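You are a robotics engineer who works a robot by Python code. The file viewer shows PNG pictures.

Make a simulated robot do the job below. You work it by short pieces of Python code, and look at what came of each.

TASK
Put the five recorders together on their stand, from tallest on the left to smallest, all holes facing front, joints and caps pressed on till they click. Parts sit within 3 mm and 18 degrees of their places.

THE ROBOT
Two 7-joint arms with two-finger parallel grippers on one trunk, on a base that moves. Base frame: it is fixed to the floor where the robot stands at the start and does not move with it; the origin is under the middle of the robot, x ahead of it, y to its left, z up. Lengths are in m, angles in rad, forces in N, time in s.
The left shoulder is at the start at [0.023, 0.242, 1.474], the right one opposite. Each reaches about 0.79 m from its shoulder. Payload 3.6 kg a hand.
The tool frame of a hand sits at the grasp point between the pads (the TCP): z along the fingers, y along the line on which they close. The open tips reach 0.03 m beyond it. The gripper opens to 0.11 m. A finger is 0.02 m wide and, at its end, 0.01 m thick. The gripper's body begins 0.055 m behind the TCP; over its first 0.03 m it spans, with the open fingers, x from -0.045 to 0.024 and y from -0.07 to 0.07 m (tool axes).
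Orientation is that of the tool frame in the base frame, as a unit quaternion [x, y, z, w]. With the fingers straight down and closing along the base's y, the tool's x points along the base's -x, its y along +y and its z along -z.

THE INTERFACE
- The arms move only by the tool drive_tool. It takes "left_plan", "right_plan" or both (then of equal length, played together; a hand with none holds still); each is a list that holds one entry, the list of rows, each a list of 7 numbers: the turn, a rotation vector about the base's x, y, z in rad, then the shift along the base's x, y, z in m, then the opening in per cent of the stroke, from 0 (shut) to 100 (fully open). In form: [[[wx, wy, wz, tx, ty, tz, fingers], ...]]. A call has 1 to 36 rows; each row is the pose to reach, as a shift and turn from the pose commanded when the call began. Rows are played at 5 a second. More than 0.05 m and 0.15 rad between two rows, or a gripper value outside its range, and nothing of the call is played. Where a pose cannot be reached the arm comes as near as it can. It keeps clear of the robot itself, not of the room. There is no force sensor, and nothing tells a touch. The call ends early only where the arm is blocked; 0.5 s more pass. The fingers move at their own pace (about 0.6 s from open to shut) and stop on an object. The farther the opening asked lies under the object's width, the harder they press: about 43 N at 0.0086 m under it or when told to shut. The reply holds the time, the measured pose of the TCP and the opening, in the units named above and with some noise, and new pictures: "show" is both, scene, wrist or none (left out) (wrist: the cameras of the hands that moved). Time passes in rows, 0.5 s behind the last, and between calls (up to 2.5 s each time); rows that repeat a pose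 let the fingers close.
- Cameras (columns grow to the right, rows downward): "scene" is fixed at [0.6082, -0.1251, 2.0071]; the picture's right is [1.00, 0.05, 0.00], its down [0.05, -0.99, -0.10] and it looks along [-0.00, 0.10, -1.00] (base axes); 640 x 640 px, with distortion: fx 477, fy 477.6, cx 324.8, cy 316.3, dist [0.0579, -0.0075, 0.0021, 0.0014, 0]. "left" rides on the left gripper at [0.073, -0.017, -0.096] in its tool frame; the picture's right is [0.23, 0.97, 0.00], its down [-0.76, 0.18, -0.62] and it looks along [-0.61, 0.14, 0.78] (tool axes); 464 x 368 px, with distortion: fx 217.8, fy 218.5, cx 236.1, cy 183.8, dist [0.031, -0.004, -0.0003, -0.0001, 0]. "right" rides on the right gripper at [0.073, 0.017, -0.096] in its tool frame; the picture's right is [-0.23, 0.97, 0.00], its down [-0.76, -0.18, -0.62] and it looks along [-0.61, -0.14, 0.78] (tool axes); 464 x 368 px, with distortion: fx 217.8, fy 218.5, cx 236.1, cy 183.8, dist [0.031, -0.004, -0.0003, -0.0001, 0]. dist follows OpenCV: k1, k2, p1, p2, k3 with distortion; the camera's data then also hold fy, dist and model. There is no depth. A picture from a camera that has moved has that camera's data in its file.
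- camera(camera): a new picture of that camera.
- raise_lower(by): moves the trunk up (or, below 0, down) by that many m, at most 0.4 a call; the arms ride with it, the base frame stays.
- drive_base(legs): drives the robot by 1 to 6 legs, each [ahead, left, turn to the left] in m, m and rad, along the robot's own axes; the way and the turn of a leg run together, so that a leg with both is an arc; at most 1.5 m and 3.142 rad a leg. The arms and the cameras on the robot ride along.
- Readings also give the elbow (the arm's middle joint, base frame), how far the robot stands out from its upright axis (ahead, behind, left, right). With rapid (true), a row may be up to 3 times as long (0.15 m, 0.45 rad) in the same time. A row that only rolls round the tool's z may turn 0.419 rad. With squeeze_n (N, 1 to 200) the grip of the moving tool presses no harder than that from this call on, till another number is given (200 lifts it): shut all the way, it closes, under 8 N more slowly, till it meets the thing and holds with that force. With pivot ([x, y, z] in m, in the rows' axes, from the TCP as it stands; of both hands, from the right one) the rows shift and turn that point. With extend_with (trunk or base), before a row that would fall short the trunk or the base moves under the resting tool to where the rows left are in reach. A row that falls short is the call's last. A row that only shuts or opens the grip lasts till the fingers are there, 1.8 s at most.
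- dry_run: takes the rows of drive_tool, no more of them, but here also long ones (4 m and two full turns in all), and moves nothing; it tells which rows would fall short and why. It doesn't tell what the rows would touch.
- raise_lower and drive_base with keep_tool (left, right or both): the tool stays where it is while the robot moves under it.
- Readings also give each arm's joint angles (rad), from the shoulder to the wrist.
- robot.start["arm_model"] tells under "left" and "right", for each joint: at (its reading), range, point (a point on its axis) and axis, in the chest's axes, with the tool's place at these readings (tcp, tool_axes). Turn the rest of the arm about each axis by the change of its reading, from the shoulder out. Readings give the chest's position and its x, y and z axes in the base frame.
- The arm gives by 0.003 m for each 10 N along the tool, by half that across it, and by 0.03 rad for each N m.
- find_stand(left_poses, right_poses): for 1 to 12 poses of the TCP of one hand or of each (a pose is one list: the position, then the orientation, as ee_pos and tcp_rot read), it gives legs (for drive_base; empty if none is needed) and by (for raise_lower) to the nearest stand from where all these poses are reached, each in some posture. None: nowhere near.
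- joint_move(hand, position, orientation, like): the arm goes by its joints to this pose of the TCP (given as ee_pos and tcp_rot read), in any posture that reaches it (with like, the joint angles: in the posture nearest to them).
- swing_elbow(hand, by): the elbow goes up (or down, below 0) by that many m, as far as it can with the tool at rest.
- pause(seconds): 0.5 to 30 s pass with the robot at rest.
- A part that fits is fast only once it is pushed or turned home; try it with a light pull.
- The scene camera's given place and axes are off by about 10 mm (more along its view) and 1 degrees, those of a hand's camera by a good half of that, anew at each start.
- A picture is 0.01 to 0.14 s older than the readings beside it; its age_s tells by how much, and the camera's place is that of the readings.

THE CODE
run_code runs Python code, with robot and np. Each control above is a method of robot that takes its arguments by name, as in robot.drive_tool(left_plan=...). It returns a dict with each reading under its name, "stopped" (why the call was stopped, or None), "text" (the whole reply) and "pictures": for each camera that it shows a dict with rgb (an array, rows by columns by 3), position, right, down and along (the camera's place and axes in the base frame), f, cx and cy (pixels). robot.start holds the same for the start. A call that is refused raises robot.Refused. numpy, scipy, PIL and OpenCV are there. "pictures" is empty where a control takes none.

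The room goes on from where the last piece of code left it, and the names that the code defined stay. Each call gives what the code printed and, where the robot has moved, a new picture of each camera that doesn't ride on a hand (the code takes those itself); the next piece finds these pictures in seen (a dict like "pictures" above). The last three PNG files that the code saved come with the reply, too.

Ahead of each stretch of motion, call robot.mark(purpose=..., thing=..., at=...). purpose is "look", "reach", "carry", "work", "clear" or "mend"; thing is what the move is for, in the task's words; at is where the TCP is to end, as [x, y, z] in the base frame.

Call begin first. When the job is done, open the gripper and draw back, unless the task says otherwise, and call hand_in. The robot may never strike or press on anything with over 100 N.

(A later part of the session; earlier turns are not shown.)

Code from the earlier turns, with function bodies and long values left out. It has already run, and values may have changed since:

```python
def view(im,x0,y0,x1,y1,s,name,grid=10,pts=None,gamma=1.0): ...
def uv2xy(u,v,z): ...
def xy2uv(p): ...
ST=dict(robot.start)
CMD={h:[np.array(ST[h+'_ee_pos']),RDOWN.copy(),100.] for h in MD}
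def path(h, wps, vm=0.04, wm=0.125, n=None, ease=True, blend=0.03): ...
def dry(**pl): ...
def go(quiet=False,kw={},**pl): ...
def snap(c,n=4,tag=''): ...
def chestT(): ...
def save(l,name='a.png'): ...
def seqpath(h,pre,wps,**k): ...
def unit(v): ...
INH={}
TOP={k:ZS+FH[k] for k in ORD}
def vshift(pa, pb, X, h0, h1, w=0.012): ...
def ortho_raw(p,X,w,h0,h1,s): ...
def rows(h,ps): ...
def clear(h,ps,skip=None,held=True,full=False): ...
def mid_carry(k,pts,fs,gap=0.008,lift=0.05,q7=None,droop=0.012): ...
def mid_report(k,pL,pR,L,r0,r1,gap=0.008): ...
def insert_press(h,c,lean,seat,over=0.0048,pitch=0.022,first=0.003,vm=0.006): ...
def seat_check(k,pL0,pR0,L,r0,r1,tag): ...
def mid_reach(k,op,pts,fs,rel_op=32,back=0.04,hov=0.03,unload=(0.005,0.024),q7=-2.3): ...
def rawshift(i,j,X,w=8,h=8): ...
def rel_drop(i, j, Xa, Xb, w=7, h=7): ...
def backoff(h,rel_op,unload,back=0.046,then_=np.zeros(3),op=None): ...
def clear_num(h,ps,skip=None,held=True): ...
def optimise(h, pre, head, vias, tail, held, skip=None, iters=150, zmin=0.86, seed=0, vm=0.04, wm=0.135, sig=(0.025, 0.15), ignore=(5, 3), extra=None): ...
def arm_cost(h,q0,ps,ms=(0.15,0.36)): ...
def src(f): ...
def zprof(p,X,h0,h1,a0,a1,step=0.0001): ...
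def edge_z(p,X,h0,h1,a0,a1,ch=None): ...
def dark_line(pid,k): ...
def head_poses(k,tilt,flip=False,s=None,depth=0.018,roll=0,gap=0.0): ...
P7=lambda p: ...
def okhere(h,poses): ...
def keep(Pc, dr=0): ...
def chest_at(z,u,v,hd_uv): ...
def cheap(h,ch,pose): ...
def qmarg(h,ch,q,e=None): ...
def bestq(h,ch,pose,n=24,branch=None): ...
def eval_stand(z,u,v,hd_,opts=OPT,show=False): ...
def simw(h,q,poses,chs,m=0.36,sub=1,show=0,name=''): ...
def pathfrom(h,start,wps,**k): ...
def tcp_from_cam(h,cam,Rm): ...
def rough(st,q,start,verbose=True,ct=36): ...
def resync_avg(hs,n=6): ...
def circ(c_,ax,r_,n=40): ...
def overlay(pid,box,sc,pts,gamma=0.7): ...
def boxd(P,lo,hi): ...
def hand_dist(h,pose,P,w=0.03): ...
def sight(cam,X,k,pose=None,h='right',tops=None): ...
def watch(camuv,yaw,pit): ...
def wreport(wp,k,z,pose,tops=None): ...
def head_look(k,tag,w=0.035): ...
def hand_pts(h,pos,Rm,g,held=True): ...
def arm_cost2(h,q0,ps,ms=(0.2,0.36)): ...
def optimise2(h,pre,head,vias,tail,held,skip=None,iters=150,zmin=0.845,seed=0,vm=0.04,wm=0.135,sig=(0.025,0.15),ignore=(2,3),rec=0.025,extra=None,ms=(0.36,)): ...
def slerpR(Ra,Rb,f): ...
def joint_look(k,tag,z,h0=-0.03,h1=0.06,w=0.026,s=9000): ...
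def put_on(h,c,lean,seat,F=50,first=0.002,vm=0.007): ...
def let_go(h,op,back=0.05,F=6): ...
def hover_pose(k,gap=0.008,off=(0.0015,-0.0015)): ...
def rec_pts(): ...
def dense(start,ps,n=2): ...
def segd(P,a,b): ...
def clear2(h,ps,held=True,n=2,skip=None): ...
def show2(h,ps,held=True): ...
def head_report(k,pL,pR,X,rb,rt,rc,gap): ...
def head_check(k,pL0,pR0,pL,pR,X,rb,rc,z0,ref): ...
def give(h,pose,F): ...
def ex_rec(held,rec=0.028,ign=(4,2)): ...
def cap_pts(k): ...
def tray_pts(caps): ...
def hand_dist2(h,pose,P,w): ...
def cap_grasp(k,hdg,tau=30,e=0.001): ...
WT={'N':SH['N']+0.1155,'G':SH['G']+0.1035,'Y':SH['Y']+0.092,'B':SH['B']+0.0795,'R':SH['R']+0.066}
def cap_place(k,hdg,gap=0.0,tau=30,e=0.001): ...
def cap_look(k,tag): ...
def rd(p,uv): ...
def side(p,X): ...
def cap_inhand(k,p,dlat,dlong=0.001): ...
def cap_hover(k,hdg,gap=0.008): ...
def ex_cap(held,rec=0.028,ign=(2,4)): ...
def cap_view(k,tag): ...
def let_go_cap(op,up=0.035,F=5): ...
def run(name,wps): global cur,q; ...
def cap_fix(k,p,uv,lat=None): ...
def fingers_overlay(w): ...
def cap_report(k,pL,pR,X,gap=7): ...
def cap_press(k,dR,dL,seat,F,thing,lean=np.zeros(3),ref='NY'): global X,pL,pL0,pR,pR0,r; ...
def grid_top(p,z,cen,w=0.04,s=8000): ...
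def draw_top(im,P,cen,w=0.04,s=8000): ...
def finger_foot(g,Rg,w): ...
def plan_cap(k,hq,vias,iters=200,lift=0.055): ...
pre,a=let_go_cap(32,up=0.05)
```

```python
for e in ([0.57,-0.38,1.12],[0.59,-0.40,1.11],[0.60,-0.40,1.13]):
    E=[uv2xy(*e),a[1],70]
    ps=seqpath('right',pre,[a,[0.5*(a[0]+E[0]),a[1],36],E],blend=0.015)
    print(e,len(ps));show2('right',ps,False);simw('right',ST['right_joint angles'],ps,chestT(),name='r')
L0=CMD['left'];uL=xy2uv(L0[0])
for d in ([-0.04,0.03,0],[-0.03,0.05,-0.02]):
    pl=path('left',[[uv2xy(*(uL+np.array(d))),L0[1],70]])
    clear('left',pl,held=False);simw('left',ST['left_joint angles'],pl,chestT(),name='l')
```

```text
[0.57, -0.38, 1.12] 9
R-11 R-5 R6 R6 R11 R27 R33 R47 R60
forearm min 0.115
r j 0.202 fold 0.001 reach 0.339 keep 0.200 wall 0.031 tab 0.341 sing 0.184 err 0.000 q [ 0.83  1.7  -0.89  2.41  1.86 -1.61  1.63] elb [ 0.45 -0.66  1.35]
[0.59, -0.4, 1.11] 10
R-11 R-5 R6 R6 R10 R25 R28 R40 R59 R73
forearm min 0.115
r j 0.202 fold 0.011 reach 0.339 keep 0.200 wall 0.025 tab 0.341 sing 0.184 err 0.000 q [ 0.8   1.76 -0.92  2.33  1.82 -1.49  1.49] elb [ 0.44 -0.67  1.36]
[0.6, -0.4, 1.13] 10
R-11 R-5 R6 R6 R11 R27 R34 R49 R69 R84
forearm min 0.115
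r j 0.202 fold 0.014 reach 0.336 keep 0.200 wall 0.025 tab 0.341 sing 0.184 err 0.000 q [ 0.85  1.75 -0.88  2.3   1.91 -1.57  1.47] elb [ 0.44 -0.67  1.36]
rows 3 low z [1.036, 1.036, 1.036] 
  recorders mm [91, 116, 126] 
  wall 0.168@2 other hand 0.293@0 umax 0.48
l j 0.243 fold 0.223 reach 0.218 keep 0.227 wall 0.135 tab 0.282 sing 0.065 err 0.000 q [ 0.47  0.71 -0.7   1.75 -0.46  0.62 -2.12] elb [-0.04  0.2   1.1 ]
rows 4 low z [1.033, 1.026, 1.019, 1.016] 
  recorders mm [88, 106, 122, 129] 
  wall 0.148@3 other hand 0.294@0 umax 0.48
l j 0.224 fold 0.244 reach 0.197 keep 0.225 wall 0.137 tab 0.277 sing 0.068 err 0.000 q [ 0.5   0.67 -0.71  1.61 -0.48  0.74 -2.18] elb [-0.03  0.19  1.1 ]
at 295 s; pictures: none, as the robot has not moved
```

```python
for e in ([0.59,-0.35,1.14],[0.60,-0.36,1.13],[0.61,-0.37,1.14]):
    E=[uv2xy(*e),a[1],70]
    ps=seqpath('right',pre,[a,[0.5*(a[0]+E[0]),a[1],36],E],blend=0.015)
    print(e,len(ps));show2('right',ps,False);simw('right',ST['right_joint angles'],ps,chestT(),name='r')
    print([np.round(xy2uv(p[0]),3).tolist()+[round(p[2])] for p in ps])
```

```text
[0.59, -0.35, 1.14] 9
R-11 R-5 R6 R6 R10 B26 R38 R48 R59
forearm min 0.115
r j 0.202 fold 0.017 reach 0.339 keep 0.200 wall 0.055 tab 0.341 sing 0.184 err 0.000 q [ 0.93  1.53 -0.84  2.32  1.99 -1.86  1.75] elb [ 0.48 -0.64  1.31]
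[[0.551, -0.267, 1.061, 0], [0.551, -0.267, 1.061, 32], [0.551, -0.267, 1.061, 32], [0.55, -0.267, 1.075, 32], [0.549, -0.269, 1.105, 32], [0.559, -0.289, 1.12, 34], [0.573, -0.317, 1.129, 43], [0.585, -0.34, 1.137, 62], [0.59, -0.35, 1.14, 70]]
[0.6, -0.36, 1.13] 9
R-11 R-5 R6 R6 R11 R27 R34 R46 R57
forearm min 0.115
r j 0.202 fold 0.019 reach 0.333 keep 0.200 wall 0.049 tab 0.341 sing 0.184 err 0.000 q [ 0.88  1.56 -0.84  2.29  1.94 -1.78  1.67] elb [ 0.48 -0.65  1.32]
[[0.551, -0.267, 1.061, 0], [0.551, -0.267, 1.061, 32], [0.551, -0.267, 1.061, 32], [0.55, -0.267, 1.076, 32], [0.549, -0.27, 1.107, 32], [0.563, -0.294, 1.118, 34], [0.58, -0.324, 1.123, 44], [0.594, -0.35, 1.128, 62], [0.6, -0.36, 1.13, 70]]
[0.61, -0.37, 1.14] 9
R-11 R-5 R6 R6 R11 R29 R39 R57 R73
forearm min 0.115
r j 0.201 fold 0.018 reach 0.326 keep 0.200 wall 0.045 tab 0.341 sing 0.183 err 0.000 q [ 0.9   1.59 -0.83  2.25  1.98 -1.78  1.61] elb [ 0.47 -0.65  1.33]
[[0.551, -0.267, 1.061, 0], [0.551, -0.267, 1.061, 32], [0.551, -0.267, 1.061, 32], [0.55, -0.267, 1.078, 32], [0.55, -0.272, 1.11, 32], [0.567, -0.3, 1.121, 35], [0.587, -0.332, 1.13, 45], [0.603, -0.359, 1.137, 63], [0.61, -0.37, 1.14, 70]]
at 295 s; pictures: none, as the robot has not moved
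```

```python
E=[uv2xy(0.60,-0.362,1.14),a[1],80]
ps=seqpath('right',pre,[a,[0.5*(a[0]+E[0]),a[1],36],E],blend=0.015)
show2('right',ps,False)
pl=path('left',[[uv2xy(*(uL+np.array([-0.04,0.03,0]))),L0[1],80]],n=len(ps)-3)
pl=[list(CMD['left'])]*3+pl
rr=dry(left=pl,right=ps)
robot.mark(purpose='clear',thing='red cap',at=E[0].tolist())
r=go(left=pl,right=ps)
pL=snap('left',6,'fin');pR=snap('right',6,'fin')
save([view(pL['rgb'],0,0,464,368,2,None,grid=100,gamma=0.8),view(pR['rgb'],0,0,464,368,2,None,grid=100,gamma=0.8)])
```

```text
R-11 R-5 R6 R6 R11 R28 R38 R52 R63
forearm min 0.115
dry: every row is in reach
left pos [0.3774 0.2066 1.1462] err mm [ 0.2  0.1 -0.3] rot err [ 0.001 -0.001 -0.002] w 0.088 
   q [0.459, 0.709, -0.688, 1.752, -0.468, 0.628, -2.119] elbow uv [-0.04   0.198  1.1  ]
right pos [ 0.6572 -0.2446  1.1406] err mm [-0.  -1.4  0.6] rot err [0.003 0.003 0.006] w 0.0882 
   q [0.941, 1.583, -0.86, 2.299, 1.986, -1.799, 1.663] elbow uv [ 0.476 -0.65   1.324]
t 297.4 base [0.1371, -0.2252, 0.828] chest [0.1483, -0.2097, 1.3214]
at 297 s; pictures: scene, a.png
```

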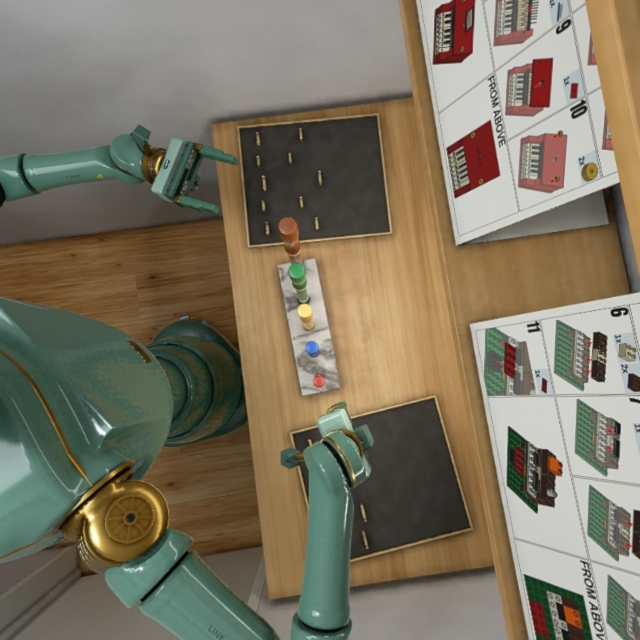

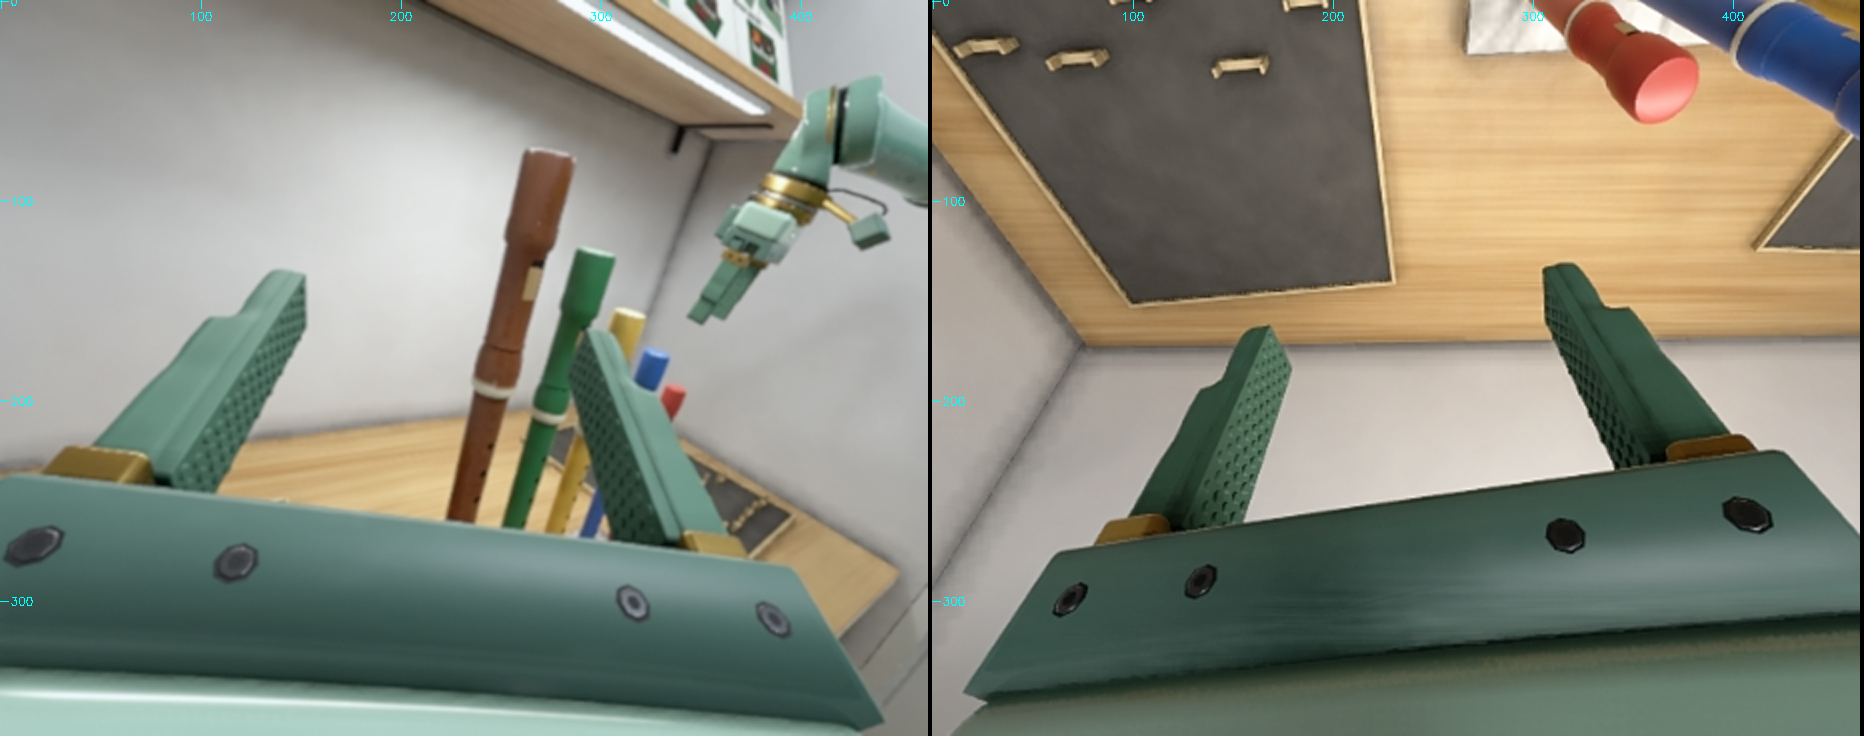

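```python
pS=snap('scene',6,'fin')
save([view(pS['rgb'],230,190,390,420,4,None,grid=100,gamma=0.8),view(pR['rgb'],280,0,464,90,5,None,grid=100,gamma=0.7)],) 
import PIL.Image as I_
I_.fromarray(np.clip(pL['rgb'][60:280,205:365],0,255).astype(np.uint8)).resize((160*5,220*5),I_.LANCZOS).save('b.png')
```

```text
at 297 s; pictures: a.png, b.png
```

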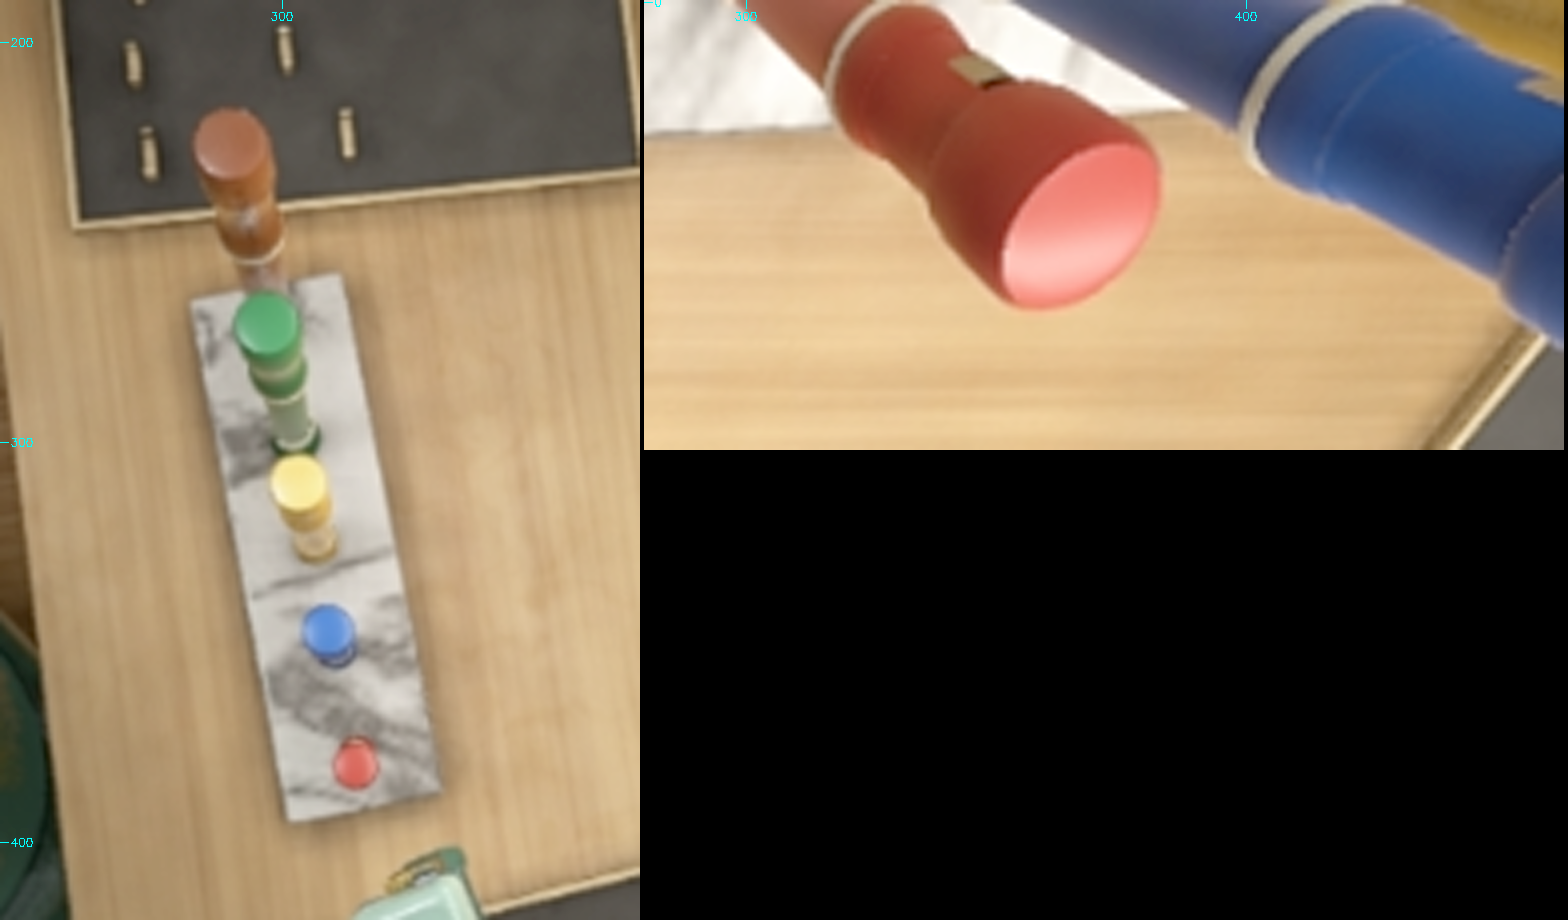

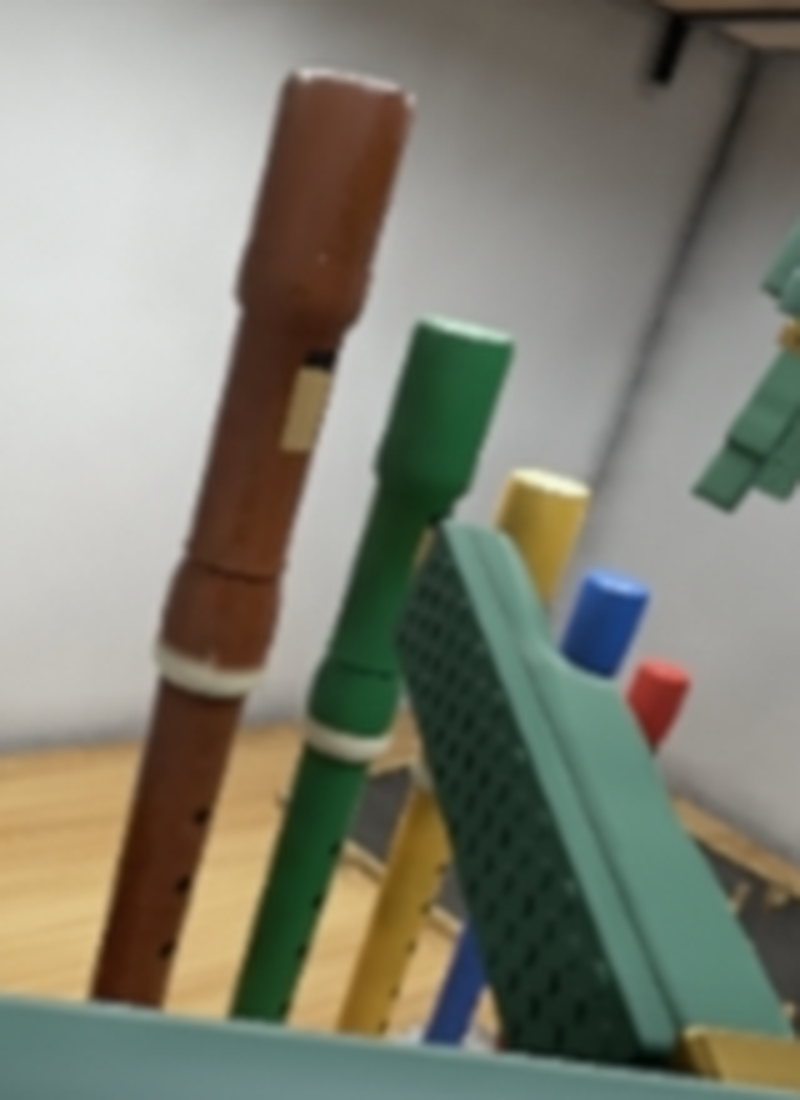

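Request:
hand_in()

```text
Handed in.
```

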